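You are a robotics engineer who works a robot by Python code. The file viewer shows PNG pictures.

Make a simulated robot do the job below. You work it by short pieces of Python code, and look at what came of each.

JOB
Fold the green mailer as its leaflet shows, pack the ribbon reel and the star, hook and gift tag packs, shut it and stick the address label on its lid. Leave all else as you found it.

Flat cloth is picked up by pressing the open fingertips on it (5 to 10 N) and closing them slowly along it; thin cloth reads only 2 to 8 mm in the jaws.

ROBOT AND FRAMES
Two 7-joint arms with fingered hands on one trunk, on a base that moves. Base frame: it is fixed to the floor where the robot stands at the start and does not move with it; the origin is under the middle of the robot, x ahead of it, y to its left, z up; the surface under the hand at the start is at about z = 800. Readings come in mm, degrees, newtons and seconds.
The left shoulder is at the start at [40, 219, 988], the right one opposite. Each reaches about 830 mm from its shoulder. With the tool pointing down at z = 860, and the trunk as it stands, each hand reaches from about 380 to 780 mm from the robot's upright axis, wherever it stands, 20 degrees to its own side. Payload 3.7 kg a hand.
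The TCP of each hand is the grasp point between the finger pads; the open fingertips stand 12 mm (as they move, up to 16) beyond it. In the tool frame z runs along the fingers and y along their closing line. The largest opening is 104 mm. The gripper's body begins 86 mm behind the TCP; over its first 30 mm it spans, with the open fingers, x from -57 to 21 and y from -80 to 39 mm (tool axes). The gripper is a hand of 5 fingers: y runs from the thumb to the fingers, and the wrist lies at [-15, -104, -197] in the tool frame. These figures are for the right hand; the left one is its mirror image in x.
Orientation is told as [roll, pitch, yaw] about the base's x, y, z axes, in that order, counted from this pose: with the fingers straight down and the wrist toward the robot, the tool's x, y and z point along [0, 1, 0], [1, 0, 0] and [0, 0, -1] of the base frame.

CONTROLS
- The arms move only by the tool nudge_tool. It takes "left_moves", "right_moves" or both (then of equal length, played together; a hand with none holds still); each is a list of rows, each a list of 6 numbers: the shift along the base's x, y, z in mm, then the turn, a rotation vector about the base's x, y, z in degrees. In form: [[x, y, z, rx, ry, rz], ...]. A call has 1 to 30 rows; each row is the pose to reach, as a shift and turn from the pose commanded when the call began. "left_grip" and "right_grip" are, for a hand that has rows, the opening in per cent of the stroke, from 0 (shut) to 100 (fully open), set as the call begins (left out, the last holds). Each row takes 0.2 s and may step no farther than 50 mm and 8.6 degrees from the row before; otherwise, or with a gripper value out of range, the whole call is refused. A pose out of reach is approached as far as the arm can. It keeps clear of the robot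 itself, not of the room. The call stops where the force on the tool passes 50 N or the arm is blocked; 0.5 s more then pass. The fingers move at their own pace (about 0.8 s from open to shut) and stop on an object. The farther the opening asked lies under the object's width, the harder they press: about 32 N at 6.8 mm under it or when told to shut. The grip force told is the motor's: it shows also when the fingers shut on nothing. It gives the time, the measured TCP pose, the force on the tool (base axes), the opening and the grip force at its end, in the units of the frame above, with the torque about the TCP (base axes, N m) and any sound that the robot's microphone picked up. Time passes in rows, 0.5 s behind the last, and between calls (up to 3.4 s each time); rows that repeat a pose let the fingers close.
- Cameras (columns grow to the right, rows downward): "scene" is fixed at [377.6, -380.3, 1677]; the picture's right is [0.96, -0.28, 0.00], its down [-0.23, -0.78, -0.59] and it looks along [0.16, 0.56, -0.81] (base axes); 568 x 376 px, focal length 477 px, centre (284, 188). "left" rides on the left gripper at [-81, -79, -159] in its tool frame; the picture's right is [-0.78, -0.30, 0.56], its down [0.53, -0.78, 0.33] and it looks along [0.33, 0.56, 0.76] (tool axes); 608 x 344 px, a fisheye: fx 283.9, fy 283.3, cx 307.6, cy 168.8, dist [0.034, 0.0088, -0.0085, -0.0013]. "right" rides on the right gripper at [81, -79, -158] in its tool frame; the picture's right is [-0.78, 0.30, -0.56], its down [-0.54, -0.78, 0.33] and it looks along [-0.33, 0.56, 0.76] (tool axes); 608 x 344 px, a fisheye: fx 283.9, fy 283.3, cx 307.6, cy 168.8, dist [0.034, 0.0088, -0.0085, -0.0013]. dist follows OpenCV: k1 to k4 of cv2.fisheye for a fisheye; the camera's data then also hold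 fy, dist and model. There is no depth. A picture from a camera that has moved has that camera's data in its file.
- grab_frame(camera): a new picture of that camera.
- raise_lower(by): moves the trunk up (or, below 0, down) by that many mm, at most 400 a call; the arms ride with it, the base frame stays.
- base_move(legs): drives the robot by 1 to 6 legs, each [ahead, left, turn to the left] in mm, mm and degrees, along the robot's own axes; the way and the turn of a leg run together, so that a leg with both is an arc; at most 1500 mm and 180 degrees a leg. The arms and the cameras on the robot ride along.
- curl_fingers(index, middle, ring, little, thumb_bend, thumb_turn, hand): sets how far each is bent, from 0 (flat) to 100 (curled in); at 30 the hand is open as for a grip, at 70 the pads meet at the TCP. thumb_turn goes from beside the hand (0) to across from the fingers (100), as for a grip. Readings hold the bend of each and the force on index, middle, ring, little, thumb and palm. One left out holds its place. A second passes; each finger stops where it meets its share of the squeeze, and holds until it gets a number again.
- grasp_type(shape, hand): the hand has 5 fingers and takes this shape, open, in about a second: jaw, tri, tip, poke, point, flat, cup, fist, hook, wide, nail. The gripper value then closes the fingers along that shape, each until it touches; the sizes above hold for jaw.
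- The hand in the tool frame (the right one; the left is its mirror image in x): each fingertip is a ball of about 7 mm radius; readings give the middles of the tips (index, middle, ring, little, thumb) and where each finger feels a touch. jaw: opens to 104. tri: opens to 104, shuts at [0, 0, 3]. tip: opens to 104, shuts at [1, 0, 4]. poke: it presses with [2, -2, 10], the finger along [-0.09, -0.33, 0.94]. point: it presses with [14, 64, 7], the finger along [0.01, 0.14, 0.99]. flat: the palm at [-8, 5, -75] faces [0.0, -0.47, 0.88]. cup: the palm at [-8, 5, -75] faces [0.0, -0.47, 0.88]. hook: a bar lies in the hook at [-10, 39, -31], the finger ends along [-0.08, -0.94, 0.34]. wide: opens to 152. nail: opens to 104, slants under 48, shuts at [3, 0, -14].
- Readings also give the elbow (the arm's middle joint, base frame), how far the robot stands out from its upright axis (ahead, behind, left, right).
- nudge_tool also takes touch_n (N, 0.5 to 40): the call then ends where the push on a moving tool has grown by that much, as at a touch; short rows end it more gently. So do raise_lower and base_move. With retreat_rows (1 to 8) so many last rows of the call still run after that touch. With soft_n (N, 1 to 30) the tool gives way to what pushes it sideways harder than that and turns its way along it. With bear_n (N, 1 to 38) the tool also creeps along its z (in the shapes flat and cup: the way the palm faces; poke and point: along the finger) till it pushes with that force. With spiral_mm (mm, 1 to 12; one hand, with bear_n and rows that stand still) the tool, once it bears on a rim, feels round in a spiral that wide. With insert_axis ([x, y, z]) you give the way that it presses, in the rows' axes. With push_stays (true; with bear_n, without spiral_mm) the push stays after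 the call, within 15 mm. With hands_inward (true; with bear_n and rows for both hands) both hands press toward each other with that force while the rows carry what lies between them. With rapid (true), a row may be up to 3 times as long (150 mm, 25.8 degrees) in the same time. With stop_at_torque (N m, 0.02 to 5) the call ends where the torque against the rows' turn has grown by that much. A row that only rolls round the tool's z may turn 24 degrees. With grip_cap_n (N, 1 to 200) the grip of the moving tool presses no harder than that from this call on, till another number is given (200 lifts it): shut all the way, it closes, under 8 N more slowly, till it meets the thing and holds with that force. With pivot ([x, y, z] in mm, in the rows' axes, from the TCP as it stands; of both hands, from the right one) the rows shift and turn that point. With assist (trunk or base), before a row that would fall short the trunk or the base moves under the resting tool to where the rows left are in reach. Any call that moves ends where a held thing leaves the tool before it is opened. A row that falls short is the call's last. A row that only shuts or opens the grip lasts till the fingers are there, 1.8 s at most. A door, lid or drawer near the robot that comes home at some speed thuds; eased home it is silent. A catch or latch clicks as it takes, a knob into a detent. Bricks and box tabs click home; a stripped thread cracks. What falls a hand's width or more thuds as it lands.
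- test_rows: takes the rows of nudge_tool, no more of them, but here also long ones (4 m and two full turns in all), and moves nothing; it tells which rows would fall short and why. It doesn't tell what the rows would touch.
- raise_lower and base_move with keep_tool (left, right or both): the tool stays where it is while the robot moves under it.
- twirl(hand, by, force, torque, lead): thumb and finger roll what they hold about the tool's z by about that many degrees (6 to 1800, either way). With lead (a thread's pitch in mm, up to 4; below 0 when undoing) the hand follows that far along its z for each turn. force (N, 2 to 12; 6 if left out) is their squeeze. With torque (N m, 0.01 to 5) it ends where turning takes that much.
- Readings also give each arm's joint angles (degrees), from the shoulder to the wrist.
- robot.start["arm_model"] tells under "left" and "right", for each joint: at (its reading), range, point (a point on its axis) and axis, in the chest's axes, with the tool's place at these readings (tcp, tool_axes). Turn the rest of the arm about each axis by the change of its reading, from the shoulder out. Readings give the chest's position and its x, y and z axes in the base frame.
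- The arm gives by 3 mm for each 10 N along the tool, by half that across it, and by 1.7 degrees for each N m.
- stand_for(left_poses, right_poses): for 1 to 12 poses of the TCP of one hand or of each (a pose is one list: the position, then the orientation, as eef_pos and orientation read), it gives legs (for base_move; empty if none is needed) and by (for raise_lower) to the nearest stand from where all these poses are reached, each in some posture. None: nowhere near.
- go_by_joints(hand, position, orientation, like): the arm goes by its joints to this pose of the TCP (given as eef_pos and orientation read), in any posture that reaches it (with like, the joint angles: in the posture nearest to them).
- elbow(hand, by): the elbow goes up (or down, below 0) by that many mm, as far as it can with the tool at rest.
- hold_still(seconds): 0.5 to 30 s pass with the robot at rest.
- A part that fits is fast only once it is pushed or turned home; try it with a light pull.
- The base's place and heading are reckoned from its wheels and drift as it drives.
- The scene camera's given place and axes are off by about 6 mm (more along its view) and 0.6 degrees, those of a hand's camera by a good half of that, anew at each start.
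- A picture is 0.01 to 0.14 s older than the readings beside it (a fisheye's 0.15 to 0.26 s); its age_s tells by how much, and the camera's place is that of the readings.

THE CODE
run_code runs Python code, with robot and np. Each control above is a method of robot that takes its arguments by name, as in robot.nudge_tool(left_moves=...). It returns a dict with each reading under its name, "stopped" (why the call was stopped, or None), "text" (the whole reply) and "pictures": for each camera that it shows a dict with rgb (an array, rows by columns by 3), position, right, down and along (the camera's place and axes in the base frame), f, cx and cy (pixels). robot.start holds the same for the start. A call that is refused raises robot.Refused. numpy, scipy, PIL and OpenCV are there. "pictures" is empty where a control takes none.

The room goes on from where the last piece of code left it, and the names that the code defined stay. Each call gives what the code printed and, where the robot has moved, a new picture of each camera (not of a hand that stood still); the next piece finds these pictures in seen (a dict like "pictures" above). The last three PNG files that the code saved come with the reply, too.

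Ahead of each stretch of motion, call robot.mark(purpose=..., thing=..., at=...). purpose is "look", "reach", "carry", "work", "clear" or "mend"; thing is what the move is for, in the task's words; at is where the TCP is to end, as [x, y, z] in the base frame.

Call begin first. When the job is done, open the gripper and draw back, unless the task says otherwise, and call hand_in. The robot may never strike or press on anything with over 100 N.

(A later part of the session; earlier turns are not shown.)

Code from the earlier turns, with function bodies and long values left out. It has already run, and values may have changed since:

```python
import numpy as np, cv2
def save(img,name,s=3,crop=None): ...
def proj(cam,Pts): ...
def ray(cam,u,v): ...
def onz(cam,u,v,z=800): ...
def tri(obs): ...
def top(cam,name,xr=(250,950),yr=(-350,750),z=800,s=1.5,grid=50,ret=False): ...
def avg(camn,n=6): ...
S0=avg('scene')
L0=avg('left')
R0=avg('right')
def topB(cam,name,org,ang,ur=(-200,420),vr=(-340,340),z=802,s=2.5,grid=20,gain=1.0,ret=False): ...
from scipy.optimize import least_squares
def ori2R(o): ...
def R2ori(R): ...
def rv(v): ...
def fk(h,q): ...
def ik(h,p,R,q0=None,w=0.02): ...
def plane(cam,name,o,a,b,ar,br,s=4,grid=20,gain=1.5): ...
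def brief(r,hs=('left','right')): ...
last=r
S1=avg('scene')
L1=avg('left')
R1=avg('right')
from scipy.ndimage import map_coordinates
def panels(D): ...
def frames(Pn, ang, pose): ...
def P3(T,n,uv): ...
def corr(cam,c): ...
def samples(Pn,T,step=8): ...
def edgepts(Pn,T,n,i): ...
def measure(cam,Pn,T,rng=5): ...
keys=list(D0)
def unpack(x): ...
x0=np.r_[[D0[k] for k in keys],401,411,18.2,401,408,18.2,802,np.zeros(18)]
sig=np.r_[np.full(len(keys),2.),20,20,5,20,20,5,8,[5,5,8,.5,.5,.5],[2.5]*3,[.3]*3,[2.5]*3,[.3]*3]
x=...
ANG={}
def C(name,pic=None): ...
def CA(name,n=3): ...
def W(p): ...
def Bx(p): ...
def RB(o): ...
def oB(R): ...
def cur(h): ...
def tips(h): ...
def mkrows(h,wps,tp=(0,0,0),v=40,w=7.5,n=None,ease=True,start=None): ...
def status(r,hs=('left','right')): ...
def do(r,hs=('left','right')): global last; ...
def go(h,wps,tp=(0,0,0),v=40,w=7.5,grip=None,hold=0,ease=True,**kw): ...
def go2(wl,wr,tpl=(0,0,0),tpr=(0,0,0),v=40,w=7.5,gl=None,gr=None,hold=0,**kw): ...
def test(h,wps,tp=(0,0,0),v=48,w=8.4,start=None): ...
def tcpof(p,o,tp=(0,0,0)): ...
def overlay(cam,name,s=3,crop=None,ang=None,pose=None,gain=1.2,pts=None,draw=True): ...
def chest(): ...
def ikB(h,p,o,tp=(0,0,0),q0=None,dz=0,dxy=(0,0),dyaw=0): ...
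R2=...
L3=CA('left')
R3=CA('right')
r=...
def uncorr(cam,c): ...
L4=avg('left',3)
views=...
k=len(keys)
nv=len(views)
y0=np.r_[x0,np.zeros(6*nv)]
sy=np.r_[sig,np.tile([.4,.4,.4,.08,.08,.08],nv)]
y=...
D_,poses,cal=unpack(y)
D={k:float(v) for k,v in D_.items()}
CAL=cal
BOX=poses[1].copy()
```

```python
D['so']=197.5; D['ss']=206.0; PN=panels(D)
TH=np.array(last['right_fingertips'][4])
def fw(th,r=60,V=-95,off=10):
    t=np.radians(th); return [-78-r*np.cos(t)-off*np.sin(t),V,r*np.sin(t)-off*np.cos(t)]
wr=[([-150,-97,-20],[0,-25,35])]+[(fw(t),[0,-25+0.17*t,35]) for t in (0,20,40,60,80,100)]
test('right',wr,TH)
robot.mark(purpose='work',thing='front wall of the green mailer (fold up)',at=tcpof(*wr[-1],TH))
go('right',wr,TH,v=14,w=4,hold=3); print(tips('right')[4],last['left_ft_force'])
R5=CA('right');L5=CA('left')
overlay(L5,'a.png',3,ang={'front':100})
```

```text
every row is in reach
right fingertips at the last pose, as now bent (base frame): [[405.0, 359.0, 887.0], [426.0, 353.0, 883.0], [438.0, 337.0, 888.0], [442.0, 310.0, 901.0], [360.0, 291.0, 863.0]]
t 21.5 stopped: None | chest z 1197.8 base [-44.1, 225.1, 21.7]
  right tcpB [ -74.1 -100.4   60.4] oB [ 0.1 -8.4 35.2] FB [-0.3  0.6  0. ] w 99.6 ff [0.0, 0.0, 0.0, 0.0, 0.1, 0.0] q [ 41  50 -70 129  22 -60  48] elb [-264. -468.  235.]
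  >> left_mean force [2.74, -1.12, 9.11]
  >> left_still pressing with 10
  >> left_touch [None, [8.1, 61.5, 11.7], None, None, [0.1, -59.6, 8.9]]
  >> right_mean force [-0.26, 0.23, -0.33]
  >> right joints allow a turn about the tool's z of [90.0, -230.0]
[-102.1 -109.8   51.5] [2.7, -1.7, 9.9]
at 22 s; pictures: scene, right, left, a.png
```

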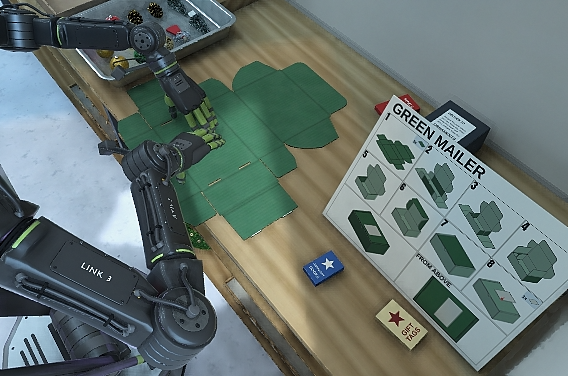

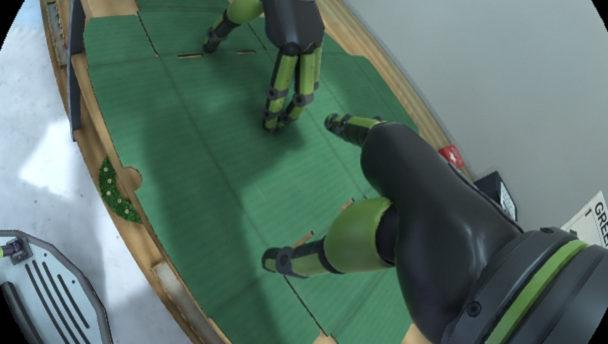

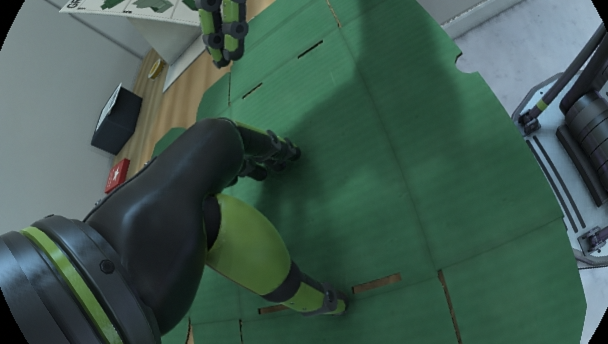

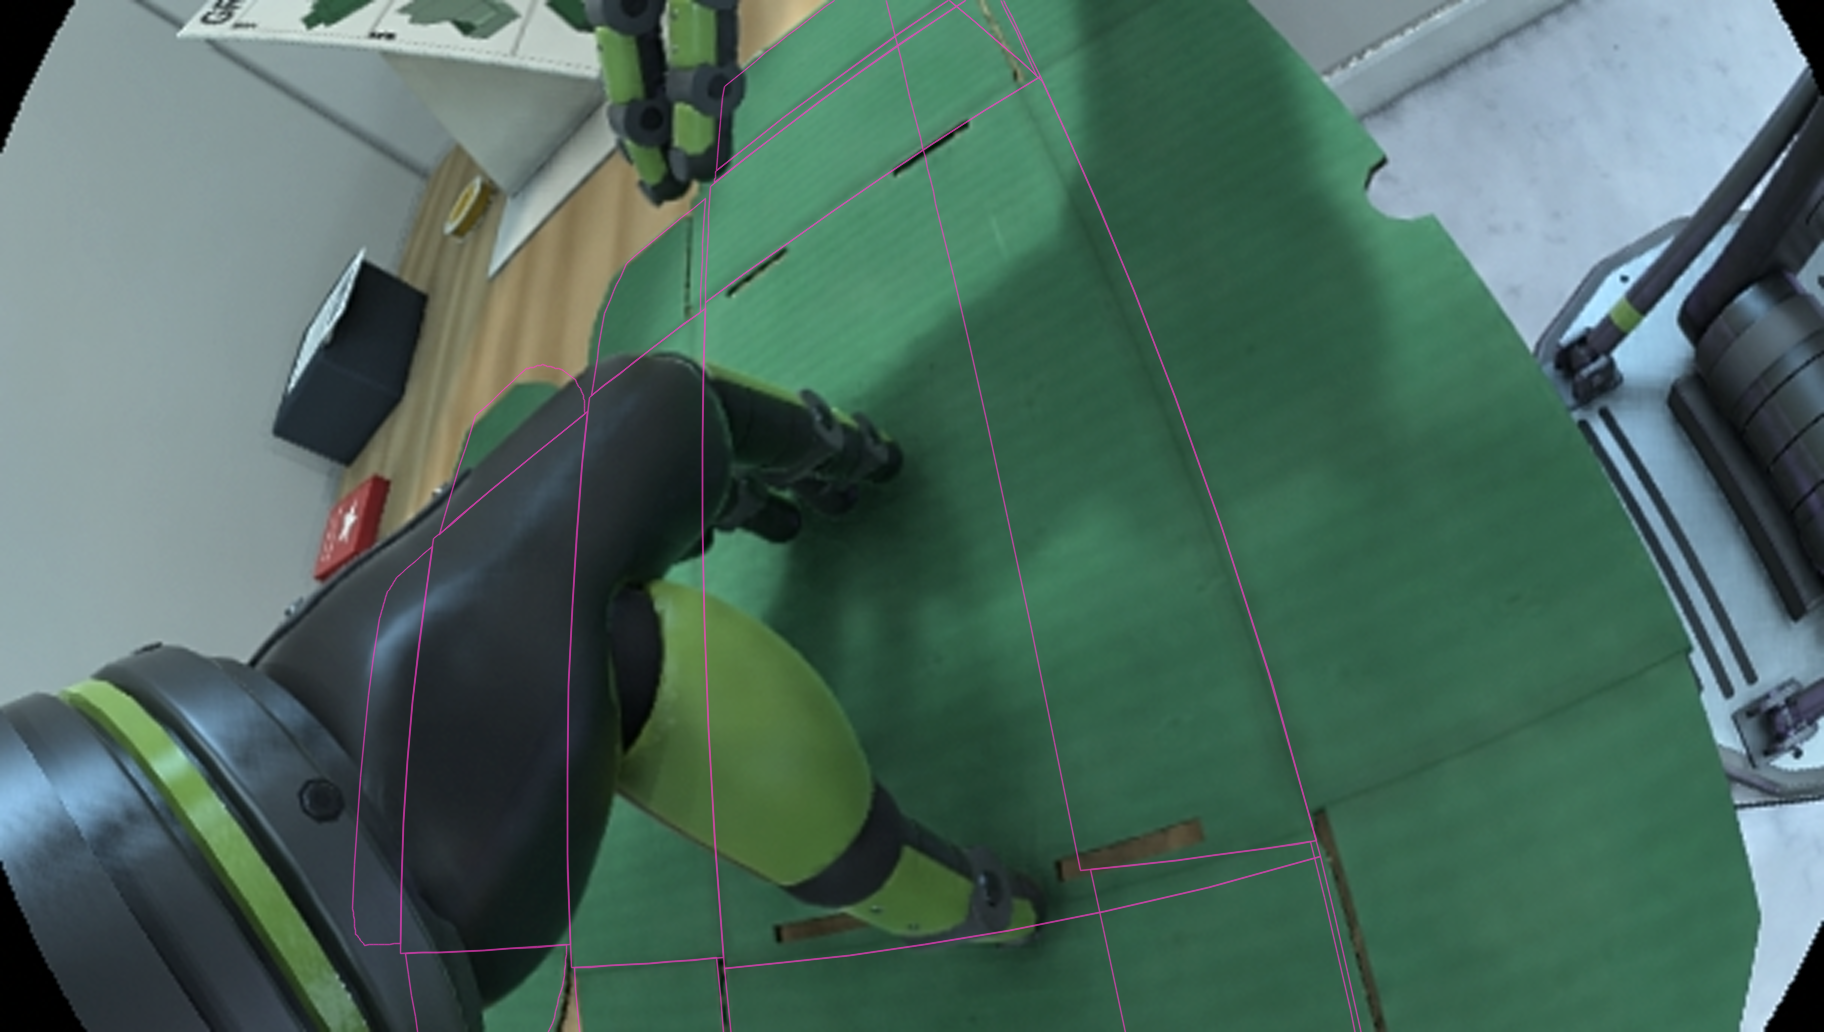

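```python
print(last['right_fingertips'],last['right_bend'],last['right_shape'])
def fit(cams,free,ang=None,pose=None,rngs=(8,5,3,2),skip=(),pfree=True,only=None):
    ang=dict(ANG if ang is None else ang); pose=(BOX if pose is None else pose).copy()
    z0=np.r_[pose[0],pose[1],pose[3],[ang.get(k,0) for k in free]]; z=z0.copy()
    sg=np.r_[[10,10,5] if pfree else [.01,.01,.01],np.full(len(free),20.)]
    def un(z):
        a=dict(ang); a.update(zip(free,z[3:])); return a,np.r_[z[0],z[1],pose[2],z[2]]
    for rng in rngs:
        a,p=un(z); T=frames(PN,a,p)
        OB=[[o for o in measure(c,PN,T,rng) if o[0][:2] not in('so','ss') and o[0] not in skip and (only is None or o[0] in only)] for c in cams]
        def res(z):
            a,p=un(z); T=frames(PN,a,p); out=[(z-z0)/sg]
            for c,ob in zip(cams,OB):
                cache={}
                for o in ob:
                    if o[:2] not in cache: cache[o[:2]]=proj(c,edgepts(PN,T,o[0],o[1])[0])
                out.append([(cache[o[:2]][o[2]]-o[3])@o[4]/0.7 for o in ob])
            return np.concatenate(out)
        s=least_squares(res,z,loss='cauchy'); z=s.x
    a,p=un(z); print('n',[len(o) for o in OB],'med',round(float(np.median(abs(s.fun))*.7),2),p,{k:round(float(v),1) for k,v in a.items()})
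    return a,p
S5=CA('scene')
a,p=fit([S5,R5,L5],['front'],rngs=(10,8,5,3,2))
overlay(L5,'a.png',2,ang=a,pose=p); overlay(R5,'b.png',3,ang=a,pose=p)
```

```text
[[8.7, 84.1, -12.2], [-11.2, 90.7, -7.4], [-30.9, 86.7, -13.3], [-49.7, 70.9, -29.3], [8.4, -29.3, 4.7]] [10.0, 10.0, 10.0, 10.0, 33.0, 100.0] fingers
n [192, 96, 68] med 0.14 [407.9 403.5 803.   20.2] {'front': 1.1}
at 22 s; pictures: a.png, b.png
```

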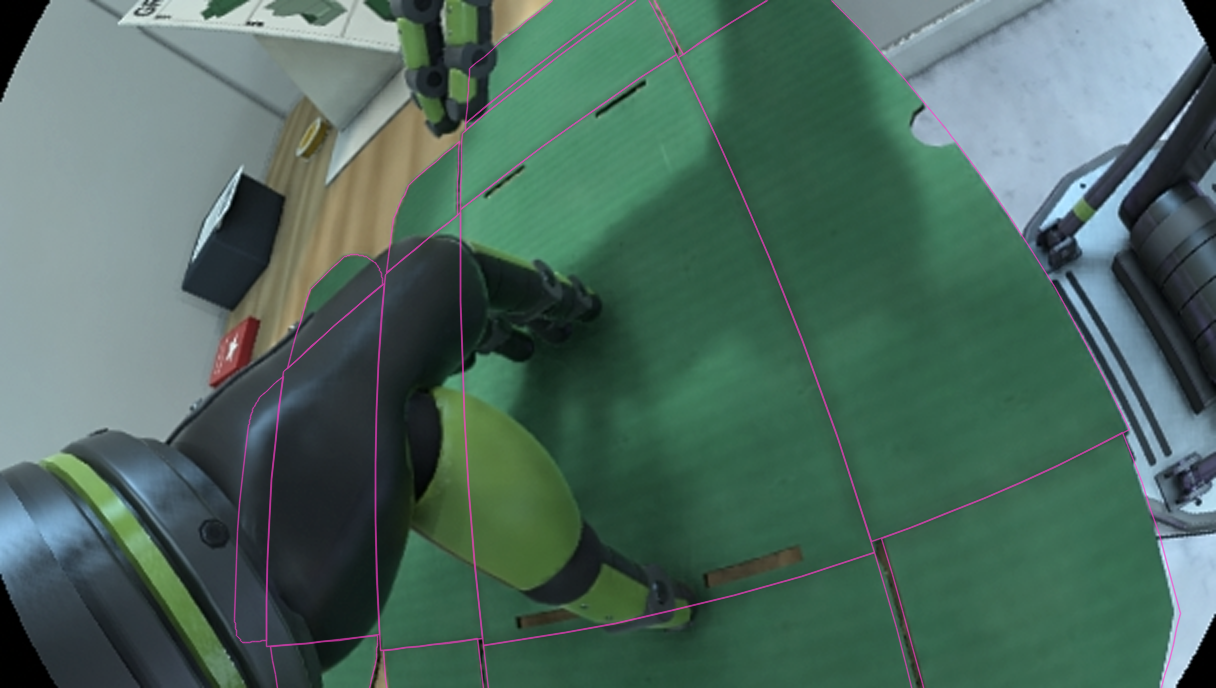

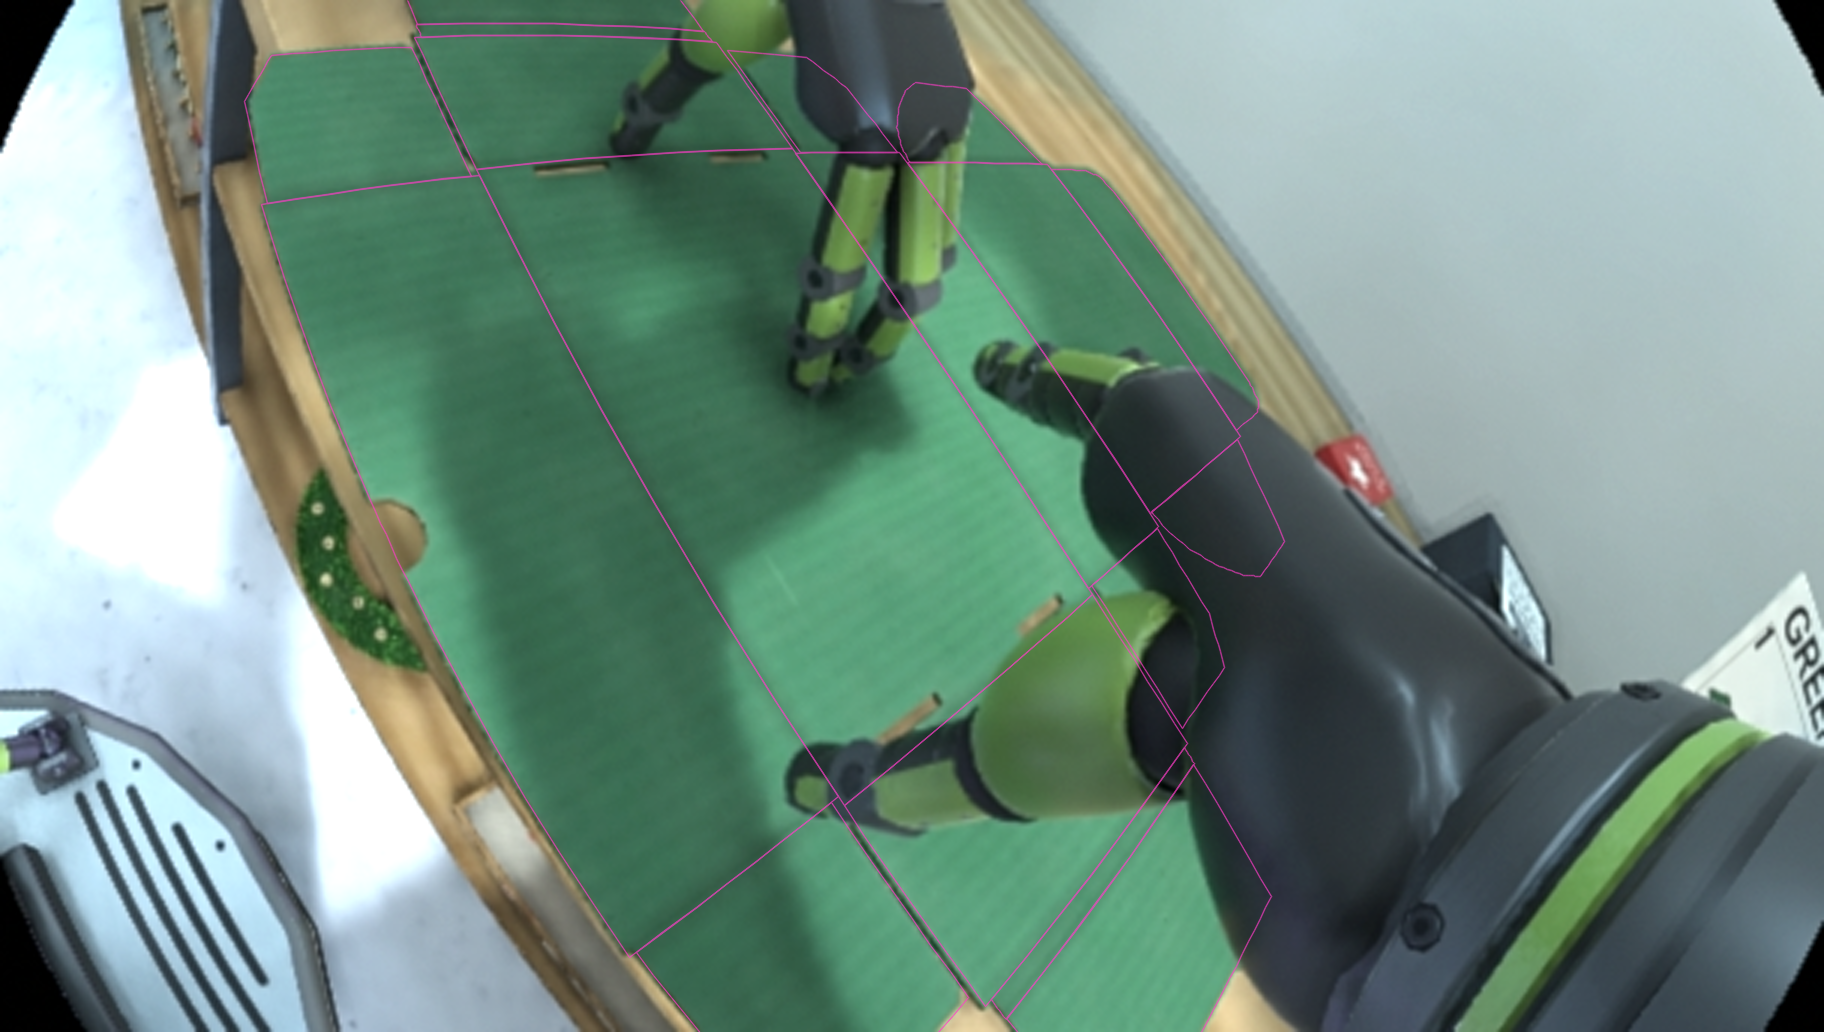

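```python
BOX=p.copy()
robot.mark(purpose='mend',thing='front wall of the green mailer',at=tcpof([-170,-70,-30],[0,3,30],(-22,104,-21)))
do(robot.grasp_type(shape='flat',hand='right'),('right',)); print(last['right_fingertips']); print(tips('right'))
FT=(np.array(last['right_fingertips'][1])+np.array(last['right_fingertips'][2]))/2
wr=[([-90,-75,55],[0,0,35]),([-160,-72,15],[0,3,35]),([-172,-70,-22],[0,3,35]),([-140,-62,-33],[0,3,35])]
test('right',wr,FT)
for w_ in wr: print(ikB('right',*w_,FT))
```

```text
t 22.6 stopped: None | chest z 1197.8 base [-44.1, 225.1, 21.7]
  right tcpB [-81.9 -94.9  60.4] oB [ 0.1 -8.4 33.2] FB [ 0.5  0.2 -0.2] w 0.0 ff [0.0, 0.1, 0.0, 0.0, 0.0, 0.1] q [ 41  50 -70 129  22 -60  48] elb [-285. -456.  235.]
  >> left_still pressing with 10
  >> left_touch [None, [8.3, 60.7, 11.6], None, None, [0.0, -58.3, 8.1]]
[[10.3, 91.3, -17.8], [-11.0, 105.9, -19.2], [-32.6, 97.0, -24.5], [-53.4, 72.7, -32.7], [48.7, 52.2, -45.1]]
[[ -14.1  -38.3   91.4]
 [   9.5  -48.4   94.9]
 [  13.3  -71.7   98.8]
 [   3.6 -102.9  103.3]
 [ -70.8  -29.6  112.8]]
every row is in reach
right fingertips at the last pose, as now bent (base frame): [[265.0, 308.0, 765.0], [291.0, 308.0, 766.0], [303.0, 289.0, 771.0], [308.0, 257.0, 781.0], [212.0, 299.0, 794.0]]
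q [ 33  55 -75 141  17 -68  52] err 0.0 elbow [-318. -476.  230.] wrist [-263. -187.  230.]
q [ 22  53 -81 143   2 -72  56] err 0.0 elbow [-351. -471.  205.] wrist [-325. -179.  201.]
q [ 17  52 -83 138  -5 -67  57] err 0.0 elbow [-366. -467.  194.] wrist [-337. -177.  164.]
q [ 21  49 -81 133   0 -65  55] err 0.0 elbow [-349. -457.  189.] wrist [-305. -169.  153.]
at 23 s; pictures: scene, right
```

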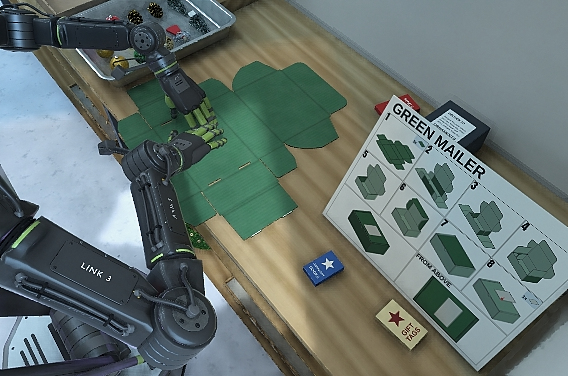

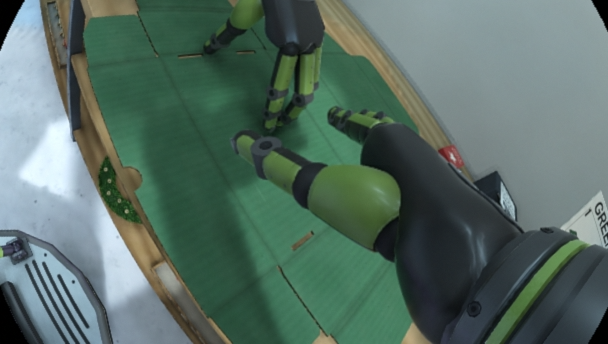

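```python
o=[0,-4,33]
wr=[([-95,-78,60],[0,-4,33]),([-162,-76,15],o),([-173,-74,-16],o),([-158,-70,-29],o),([-137,-66,-29],o),([-136,-66,-8],o),([-136,-66,12],o)]
test('right',wr,FT)
for w_ in wr[1:4]: print(ikB('right',*w_,FT))
```

```text
every row is in reach
right fingertips at the last pose, as now bent (base frame): [[270.0, 307.0, 809.0], [297.0, 306.0, 811.0], [308.0, 286.0, 816.0], [311.0, 253.0, 822.0], [215.0, 298.0, 833.0]]
q [ 14  55 -81 141 -14 -65  61] err 0.0 elbow [-380. -479.  204.] wrist [-348. -189.  176.]
q [ 11  54 -82 136 -19 -61  63] err 0.0 elbow [-391. -474.  195.] wrist [-359. -187.  145.]
q [ 12  52 -81 132 -17 -59  63] err 0.0 elbow [-385. -468.  189.] wrist [-344. -183.  132.]
at 23 s; pictures: scene
```

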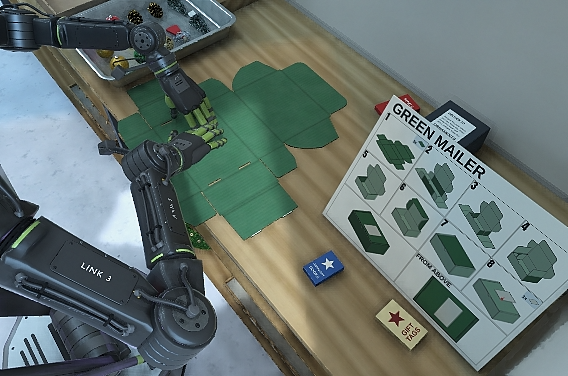

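```python
robot.mark(purpose='work',thing='front wall of the green mailer (fold up)',at=tcpof(*wr[-1],FT))
go('right',wr,FT,v=16,w=4,hold=2); print(tips('right'),last['left_ft_force'])
R6=CA('right');L6=CA('left');S6=CA('scene')
overlay(L6,'a.png',2,ang={'front':25}); overlay(R6,'b.png',2,ang={'front':25})
```

```text
t 27.7 stopped: None | chest z 1197.2 base [-44.0, 225.1, 21.7]
  right tcpB [-232. -100.  -19.] oB [ 0.1 -3.2 32.7] FB [-1.5  0.  -3.6] w 0.0 ff [0.1, 1.0, 0.2, 1.7, 0.0, 0.1] q [ 20  52 -81 138  -7 -65  60] elb [-356. -463.  198.]
  >> left_mean force [1.29, -0.81, 10.46]
  >> left_still pressing with 10
  >> left_touch [None, [6.8, 61.7, 12.6], None, None, [-3.6, -60.6, 8.7]]
  >> right_mean force [-1.46, -0.97, -3.42]
  >> right_touch [None, [-13.4, 95.0, -41.6], None, [-54.9, 68.8, -42.8], None]
  >> right joints allow a turn about the tool's z of [100.0, -290.0]
[[-160.   -40.     7.9]
 [-138.6  -53.4    6.3]
 [-134.2  -76.4    7.8]
 [-143.6 -106.8   17.7]
 [-208.8  -36.7   30.6]] [0.7, -1.5, 10.1]
at 29 s; pictures: scene, right, left, a.png, b.png
```

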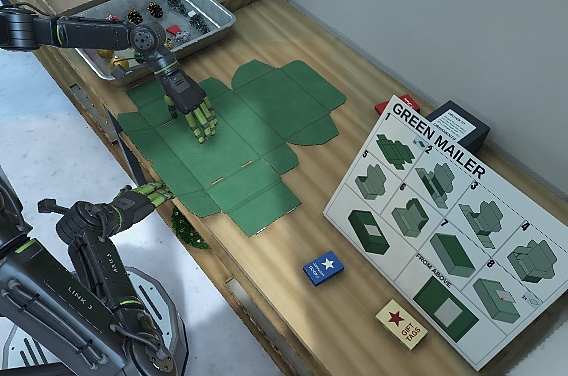

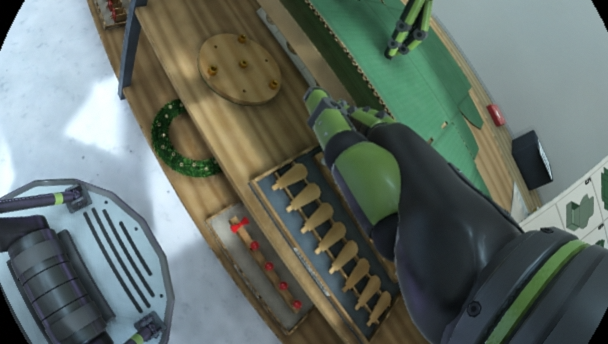

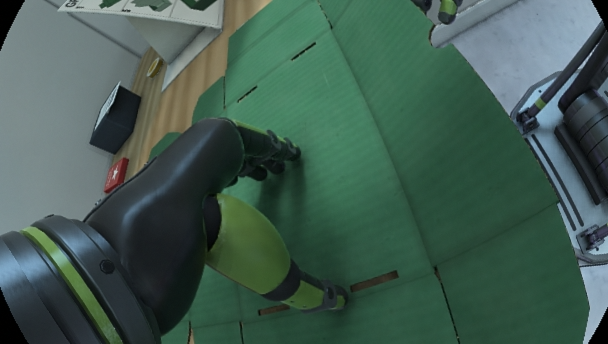

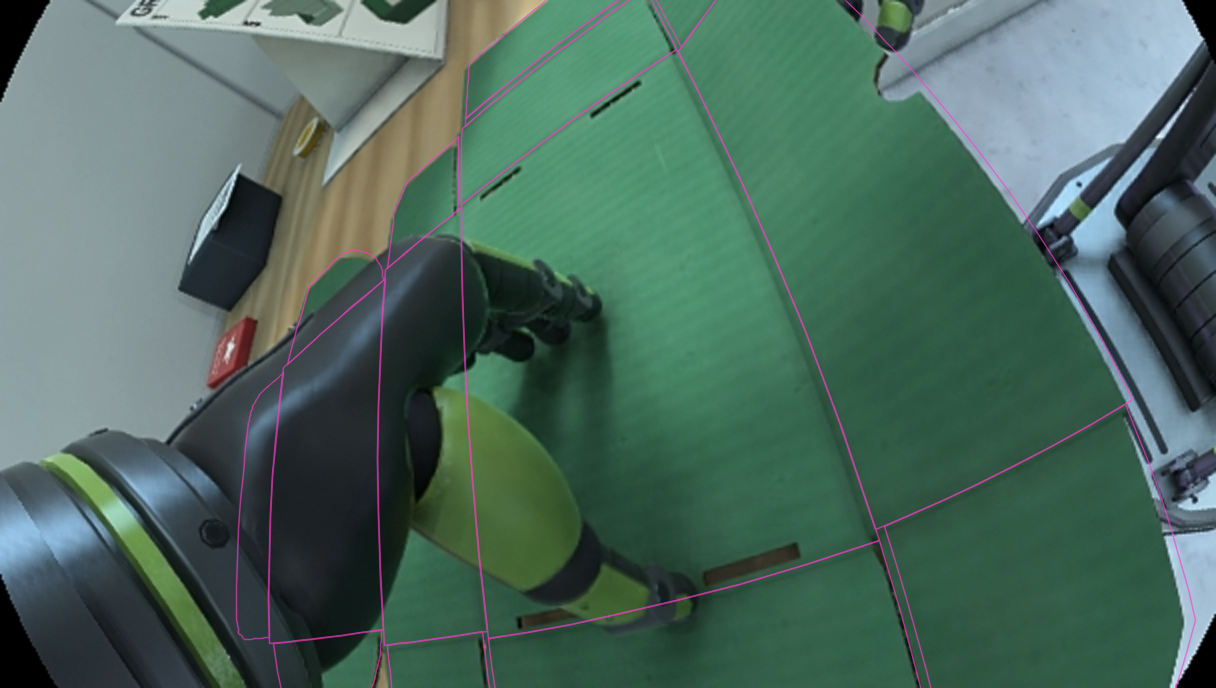

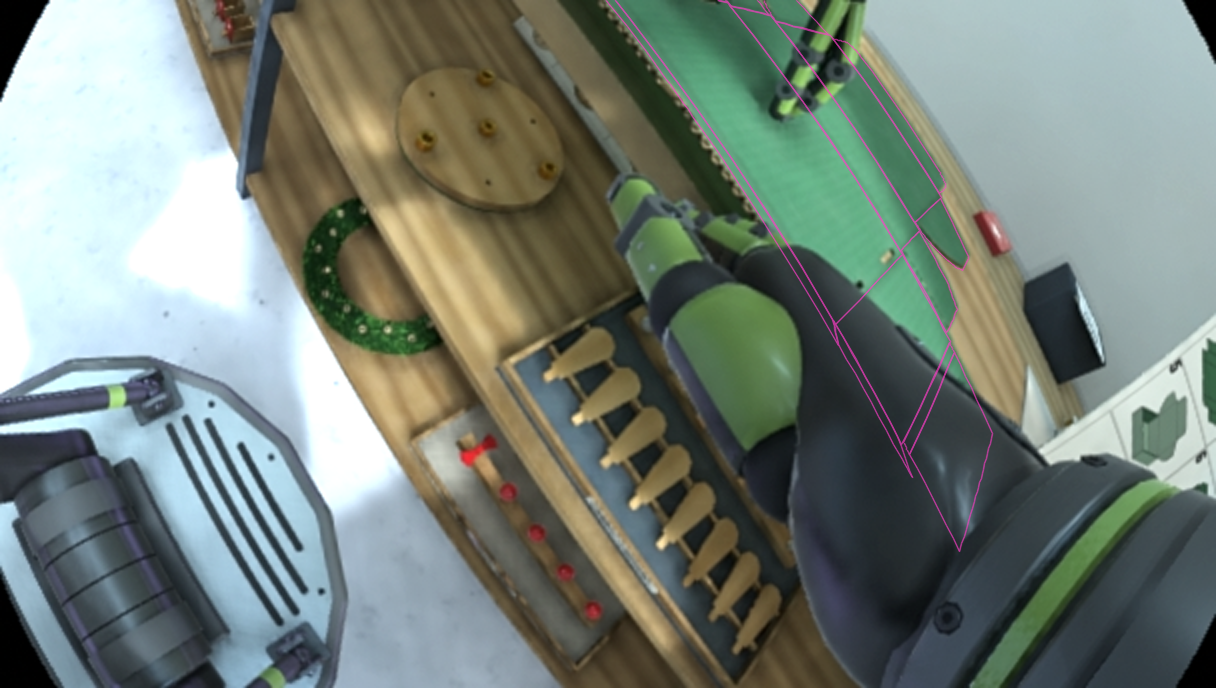

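```python
a,p=fit([S6,R6,L6],['front'],ang={'front':22},rngs=(10,8,5,3,2))
overlay(L6,'a.png',2,ang=a,pose=p); overlay(S6,'b.png',5,(100,40,370,260),ang=a,pose=p); overlay(R6,'c.png',5,(270,0,520,200),ang=a,pose=p)
```

```text
n [212, 78, 54] med 0.27 [411.5 405.6 803.   21.4] {'front': 25.4}
at 29 s; pictures: a.png, b.png, c.png
```

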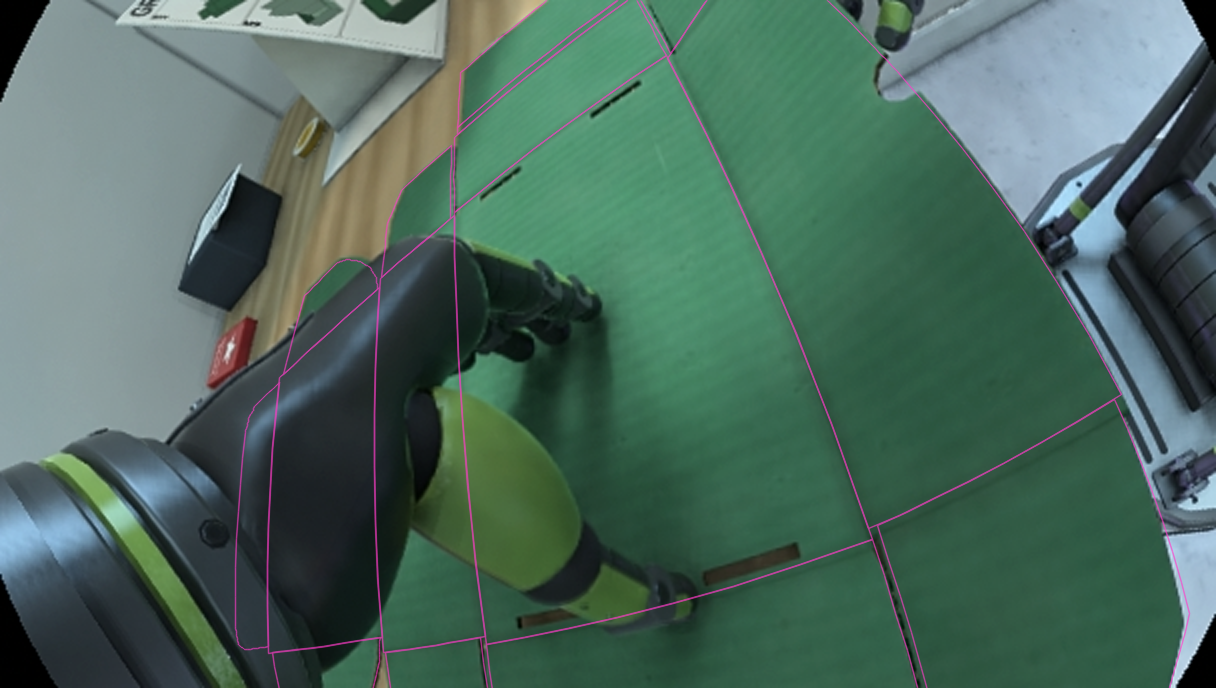

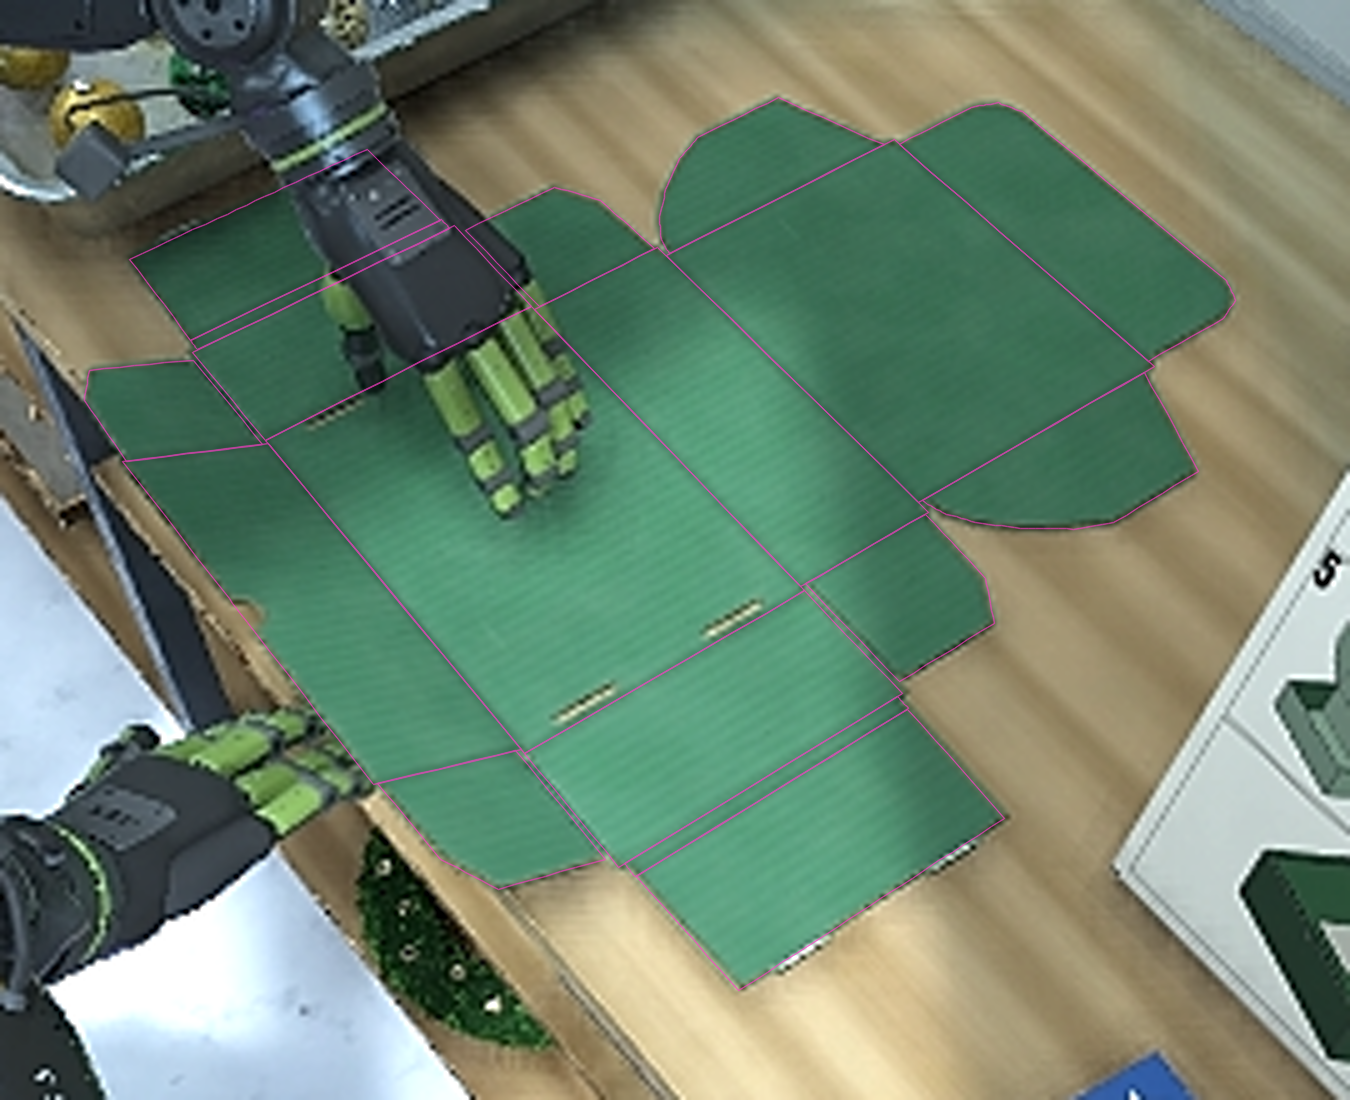

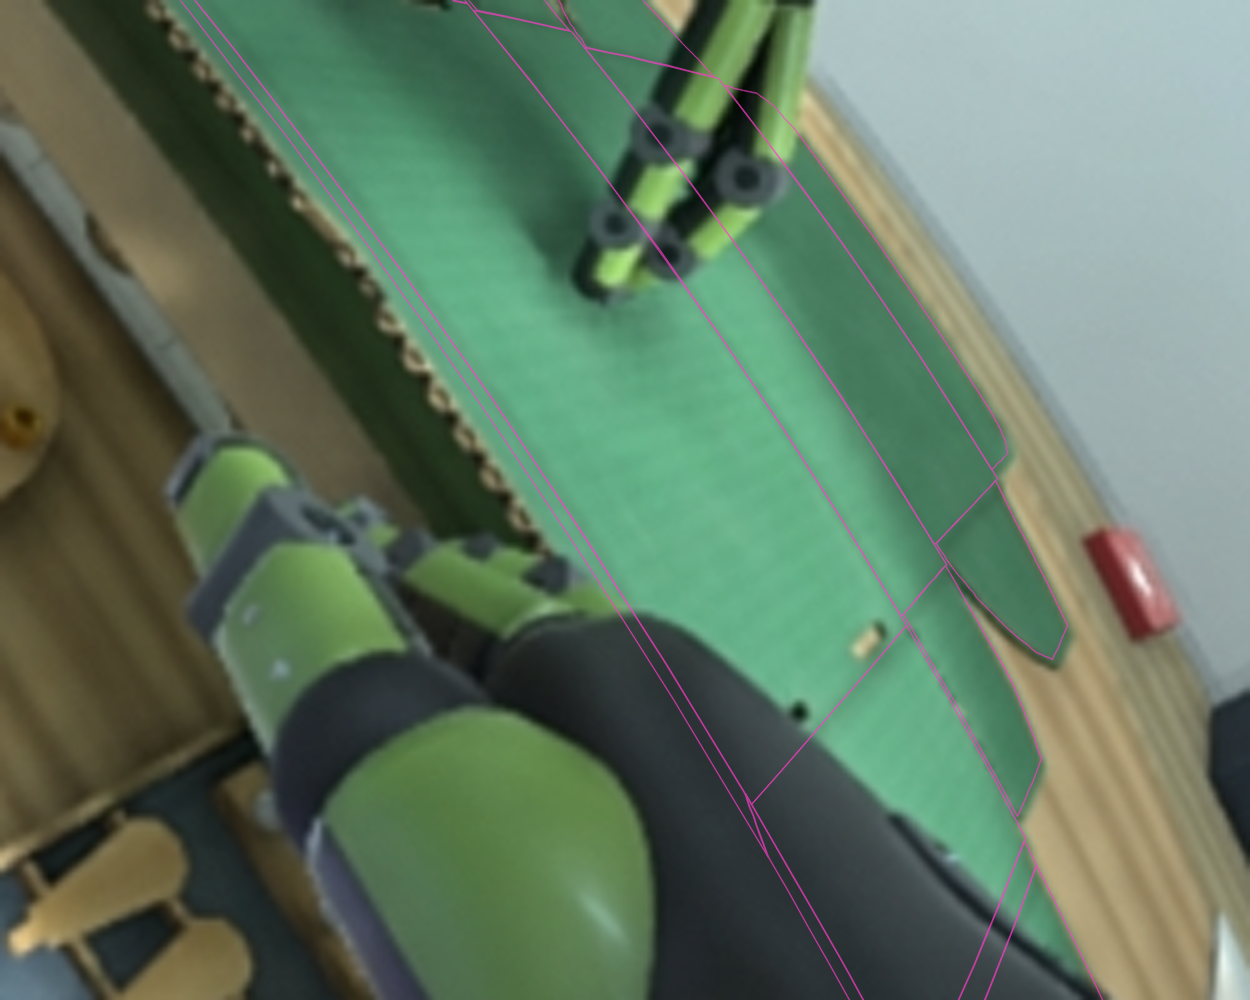

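```python
BOX=p.copy()
robot.mark(purpose='work',thing='front wall of the green mailer (fold up)',at=tcpof(fw(108,62,-60),[0,0,30],FT))
do(robot.nudge_tool(left_moves=[[0,0,0,0,0,0]]*3,bear_n=22,push_stays=True),('left',))
RT=np.array([-32.6,97,-24.5])
wr=[(fw(t,62,-76+t*0.1),[0,-3,30]) for t in (35,50,70,90,108)]
go('right',wr,RT,v=12,w=4,hold=3); print(tips('right'),last['left_ft_force'])
R7=CA('right');L7=CA('left');S7=CA('scene')
a,p=fit([S7,R7,L7],['front'],ang={'front':105},rngs=(10,8,5,3,2))
overlay(L7,'a.png',2,ang=a,pose=p); overlay(S7,'b.png',4,(100,40,370,260),ang=a,pose=p)
```

```text
t 30.0 stopped: None | chest z 1197.5 base [-44.0, 225.2, 21.8]
  left tcpB [-7.4 65.1  9.4] oB [  1.   -1.6 -82.4] FB [ 1.   1.4 22. ] w 93.2 ff [0.1, 14.6, 0.0, 0.0, 7.3, 0.0] q [ 48  30 -60  84  80 -61 -46] elb [-235.  362.  214.]
  >> left_mean force [1.01, 1.09, 18.36]
  >> left_still pressing with 22
  >> left_touch [None, [7.2, 60.7, 11.9], None, None, [-4.0, -62.2, 8.2]]
  >> right_mean force [-0.46, -1.0, -3.93]
  >> right_touch [None, None, None, [-59.3, 77.4, -44.2], None]
  >> left joints allow a turn about the tool's z of [130.0, -150.0]
t 33.2 stopped: None | chest z 1198.4 base [-44.1, 225.2, 21.8]
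  right tcpB [-167.5  -83.4   35.4] oB [-0.7 -3.8 30.9] FB [-1.8 -0.  -0.6] w 0.0 ff [0.0, 0.0, 3.6, 0.0, 0.0, 0.0] q [ 33  48 -74 137  12 -71  54] elb [-319. -439.  209.]
  >> left_mean force [-0.47, 2.9, 21.97]
  >> left_still pressing with 22
  >> left_touch [None, [7.0, 62.2, 11.5], None, None, [-3.9, -60.8, 8.9]]
  >> right_mean force [-2.72, -1.58, -0.47]
  >> right_touch [None, None, [-37.1, 107.4, -26.1], None, None]
  >> right joints allow a turn about the tool's z of [80.0, -290.0]
[[ -95.3  -26.6   63.3]
 [ -72.4  -38.2   61.8]
 [ -67.5  -62.    69.1]
 [ -77.3  -93.    76.2]
 [-143.1  -20.6   85. ]] [-1.5, 2.4, 21.2]
n [162, 59, 47] med 0.19 [412.1 405.9 803.   21.9] {'front': 80.5}
at 34 s; pictures: scene, right, a.png, b.png
```

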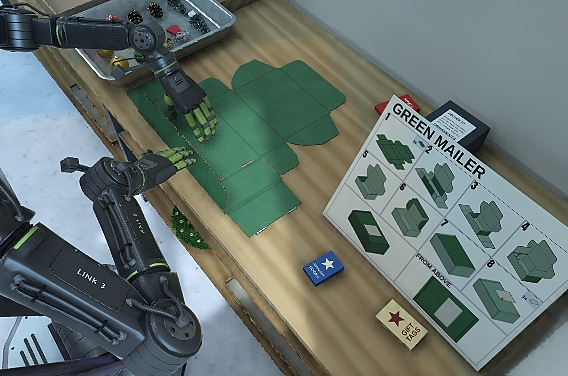

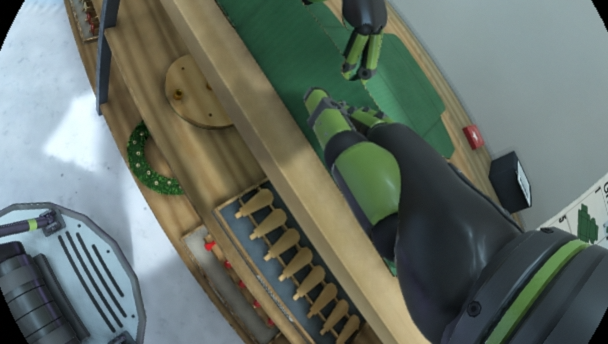

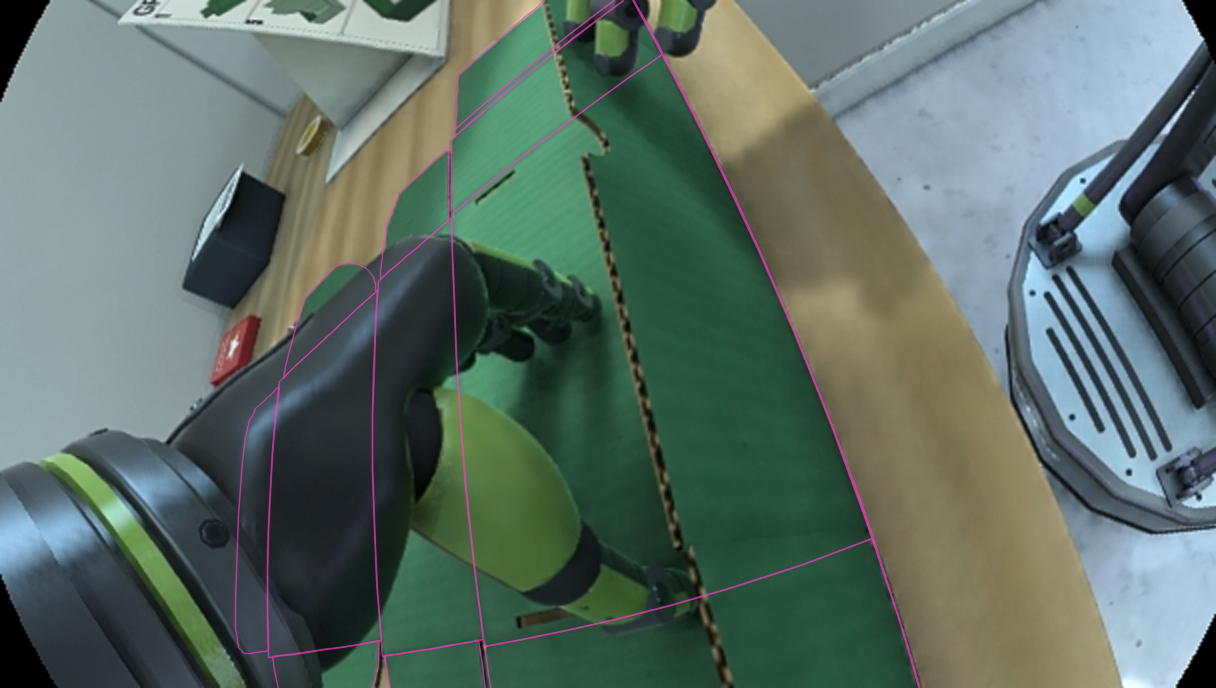

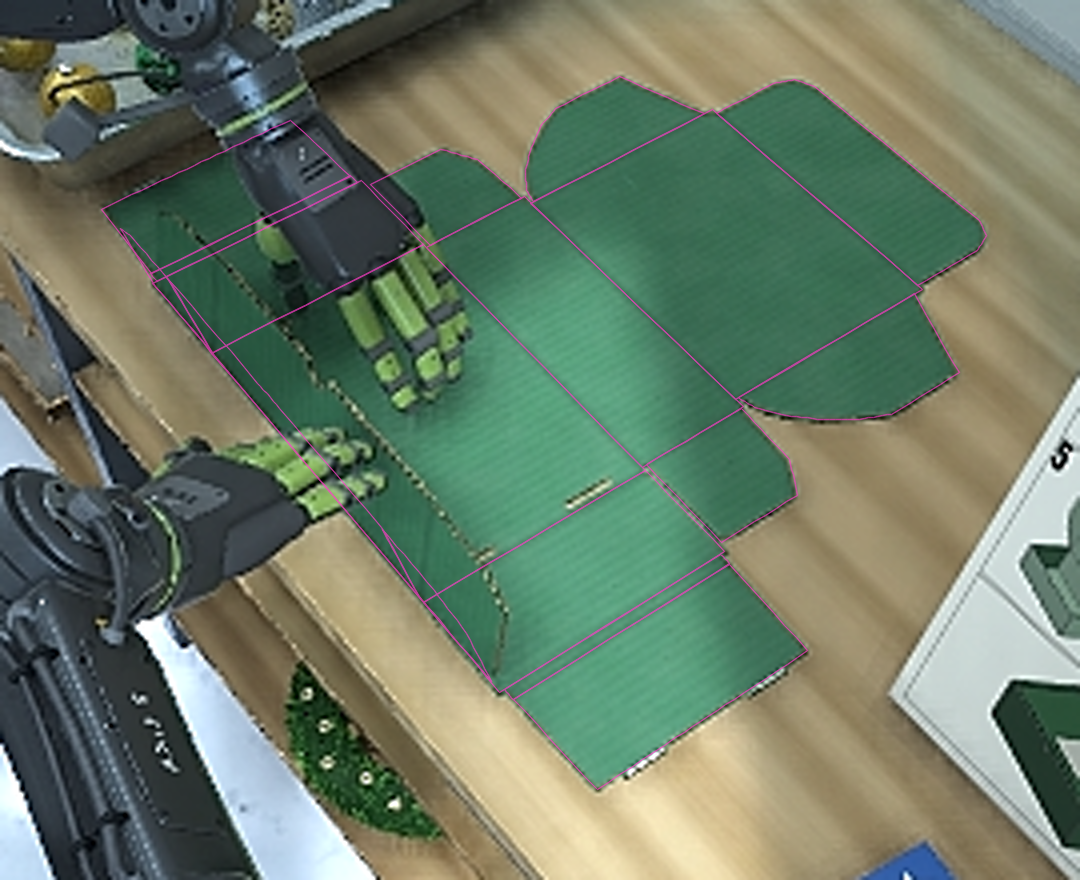

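```python
BOX=p.copy()
def scan(cams,name,edges,rng=(0,180),ang=None,off=-1.5,pr=True):
    # angle of a panel from its brown cut edges; edges: list of ((u,v),(u,v)) in flat coordinates, or (panel,(u,v),(u,v))
    ang=dict(ANG if ang is None else ang); ths=np.arange(rng[0],rng[1],0.5); out=[]
    for cam in cams:
        im=cam['rgb'].astype(float); br=(im[...,0]-im[...,1]*0.55)/(im[...,1]+25); br=cv2.GaussianBlur(br,(0,0),0.7); sc=[]
        for th in ths:
            ang[name]=th; T=frames(PN,ang,BOX); tot=[]
            for e in edges:
                n=name if len(e)==2 else e[0]; q=np.c_[np.linspace(e[-2],e[-1],30),np.full(30,off)]; uv=proj(cam,P3(T,n,q))
                d=np.gradient(uv,axis=0); d/=np.linalg.norm(d,axis=1)[:,None]+1e-9; nn=np.c_[d[:,1],-d[:,0]]
                g=lambda X: map_coordinates(br,[X[:,1],X[:,0]],order=1,cval=0)
                tot.append(np.clip(g(uv)-np.maximum(g(uv+4*nn),g(uv-4*nn)),0,0.3))
            sc.append(np.mean(tot))
        sc=np.array(sc); out.append((float(ths[np.argmax(sc)]),round(float(sc.max()),3)))
    if pr: print(name,out)
    return out
f_=D['a']+D['hf']; EF=[((-f_,-115),(-f_,-15)),((-f_,15),(-f_,115))]
scan([S7,R7,L7],'front',EF,(60,130))
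robot.mark(purpose='clear',thing='front wall of the green mailer',at=tcpof([-108,-68,62],[0,-3,30],RT))
go('right',[([-108,-68,62],[0,-3,30])],RT,v=14,w=4); print(tips('right')[2])
R8=CA('right');L8=CA('left');S8=CA('scene')
o_=scan([S8,R8,L8],'front',EF,(40,130))
overlay(L8,'a.png',2,ang={'front':o_[2][0]})
```

```text
front [(107.0, 0.116), (129.5, 0.033), (106.5, 0.189)]
t 36.5 stopped: None | chest z 1198.4 base [-44.1, 225.1, 21.7]
  right tcpB [-204.7  -90.8   30.8] oB [ 0.2 -2.7 29.6] FB [-1.8 -0.7  0.9] w 0.0 ff [0.0, 0.0, 1.5, 0.0, 0.0, 0.0] q [ 28  50 -75 142   7 -73  56] elb [-344. -450.  205.]
  >> left_still pressing with 22
  >> left_touch [None, [6.9, 61.8, 12.5], None, None, [-4.5, -61.2, 8.9]]
  >> right_touch [None, None, [-36.3, 103.4, -21.4], None, None]
  >> right joints allow a turn about the tool's z of [80.0, -300.0]
[-105.9  -72.    57.1]
front [(71.5, 0.041), (71.5, 0.109), (74.0, 0.019)]
at 38 s; pictures: scene, right, a.png
```

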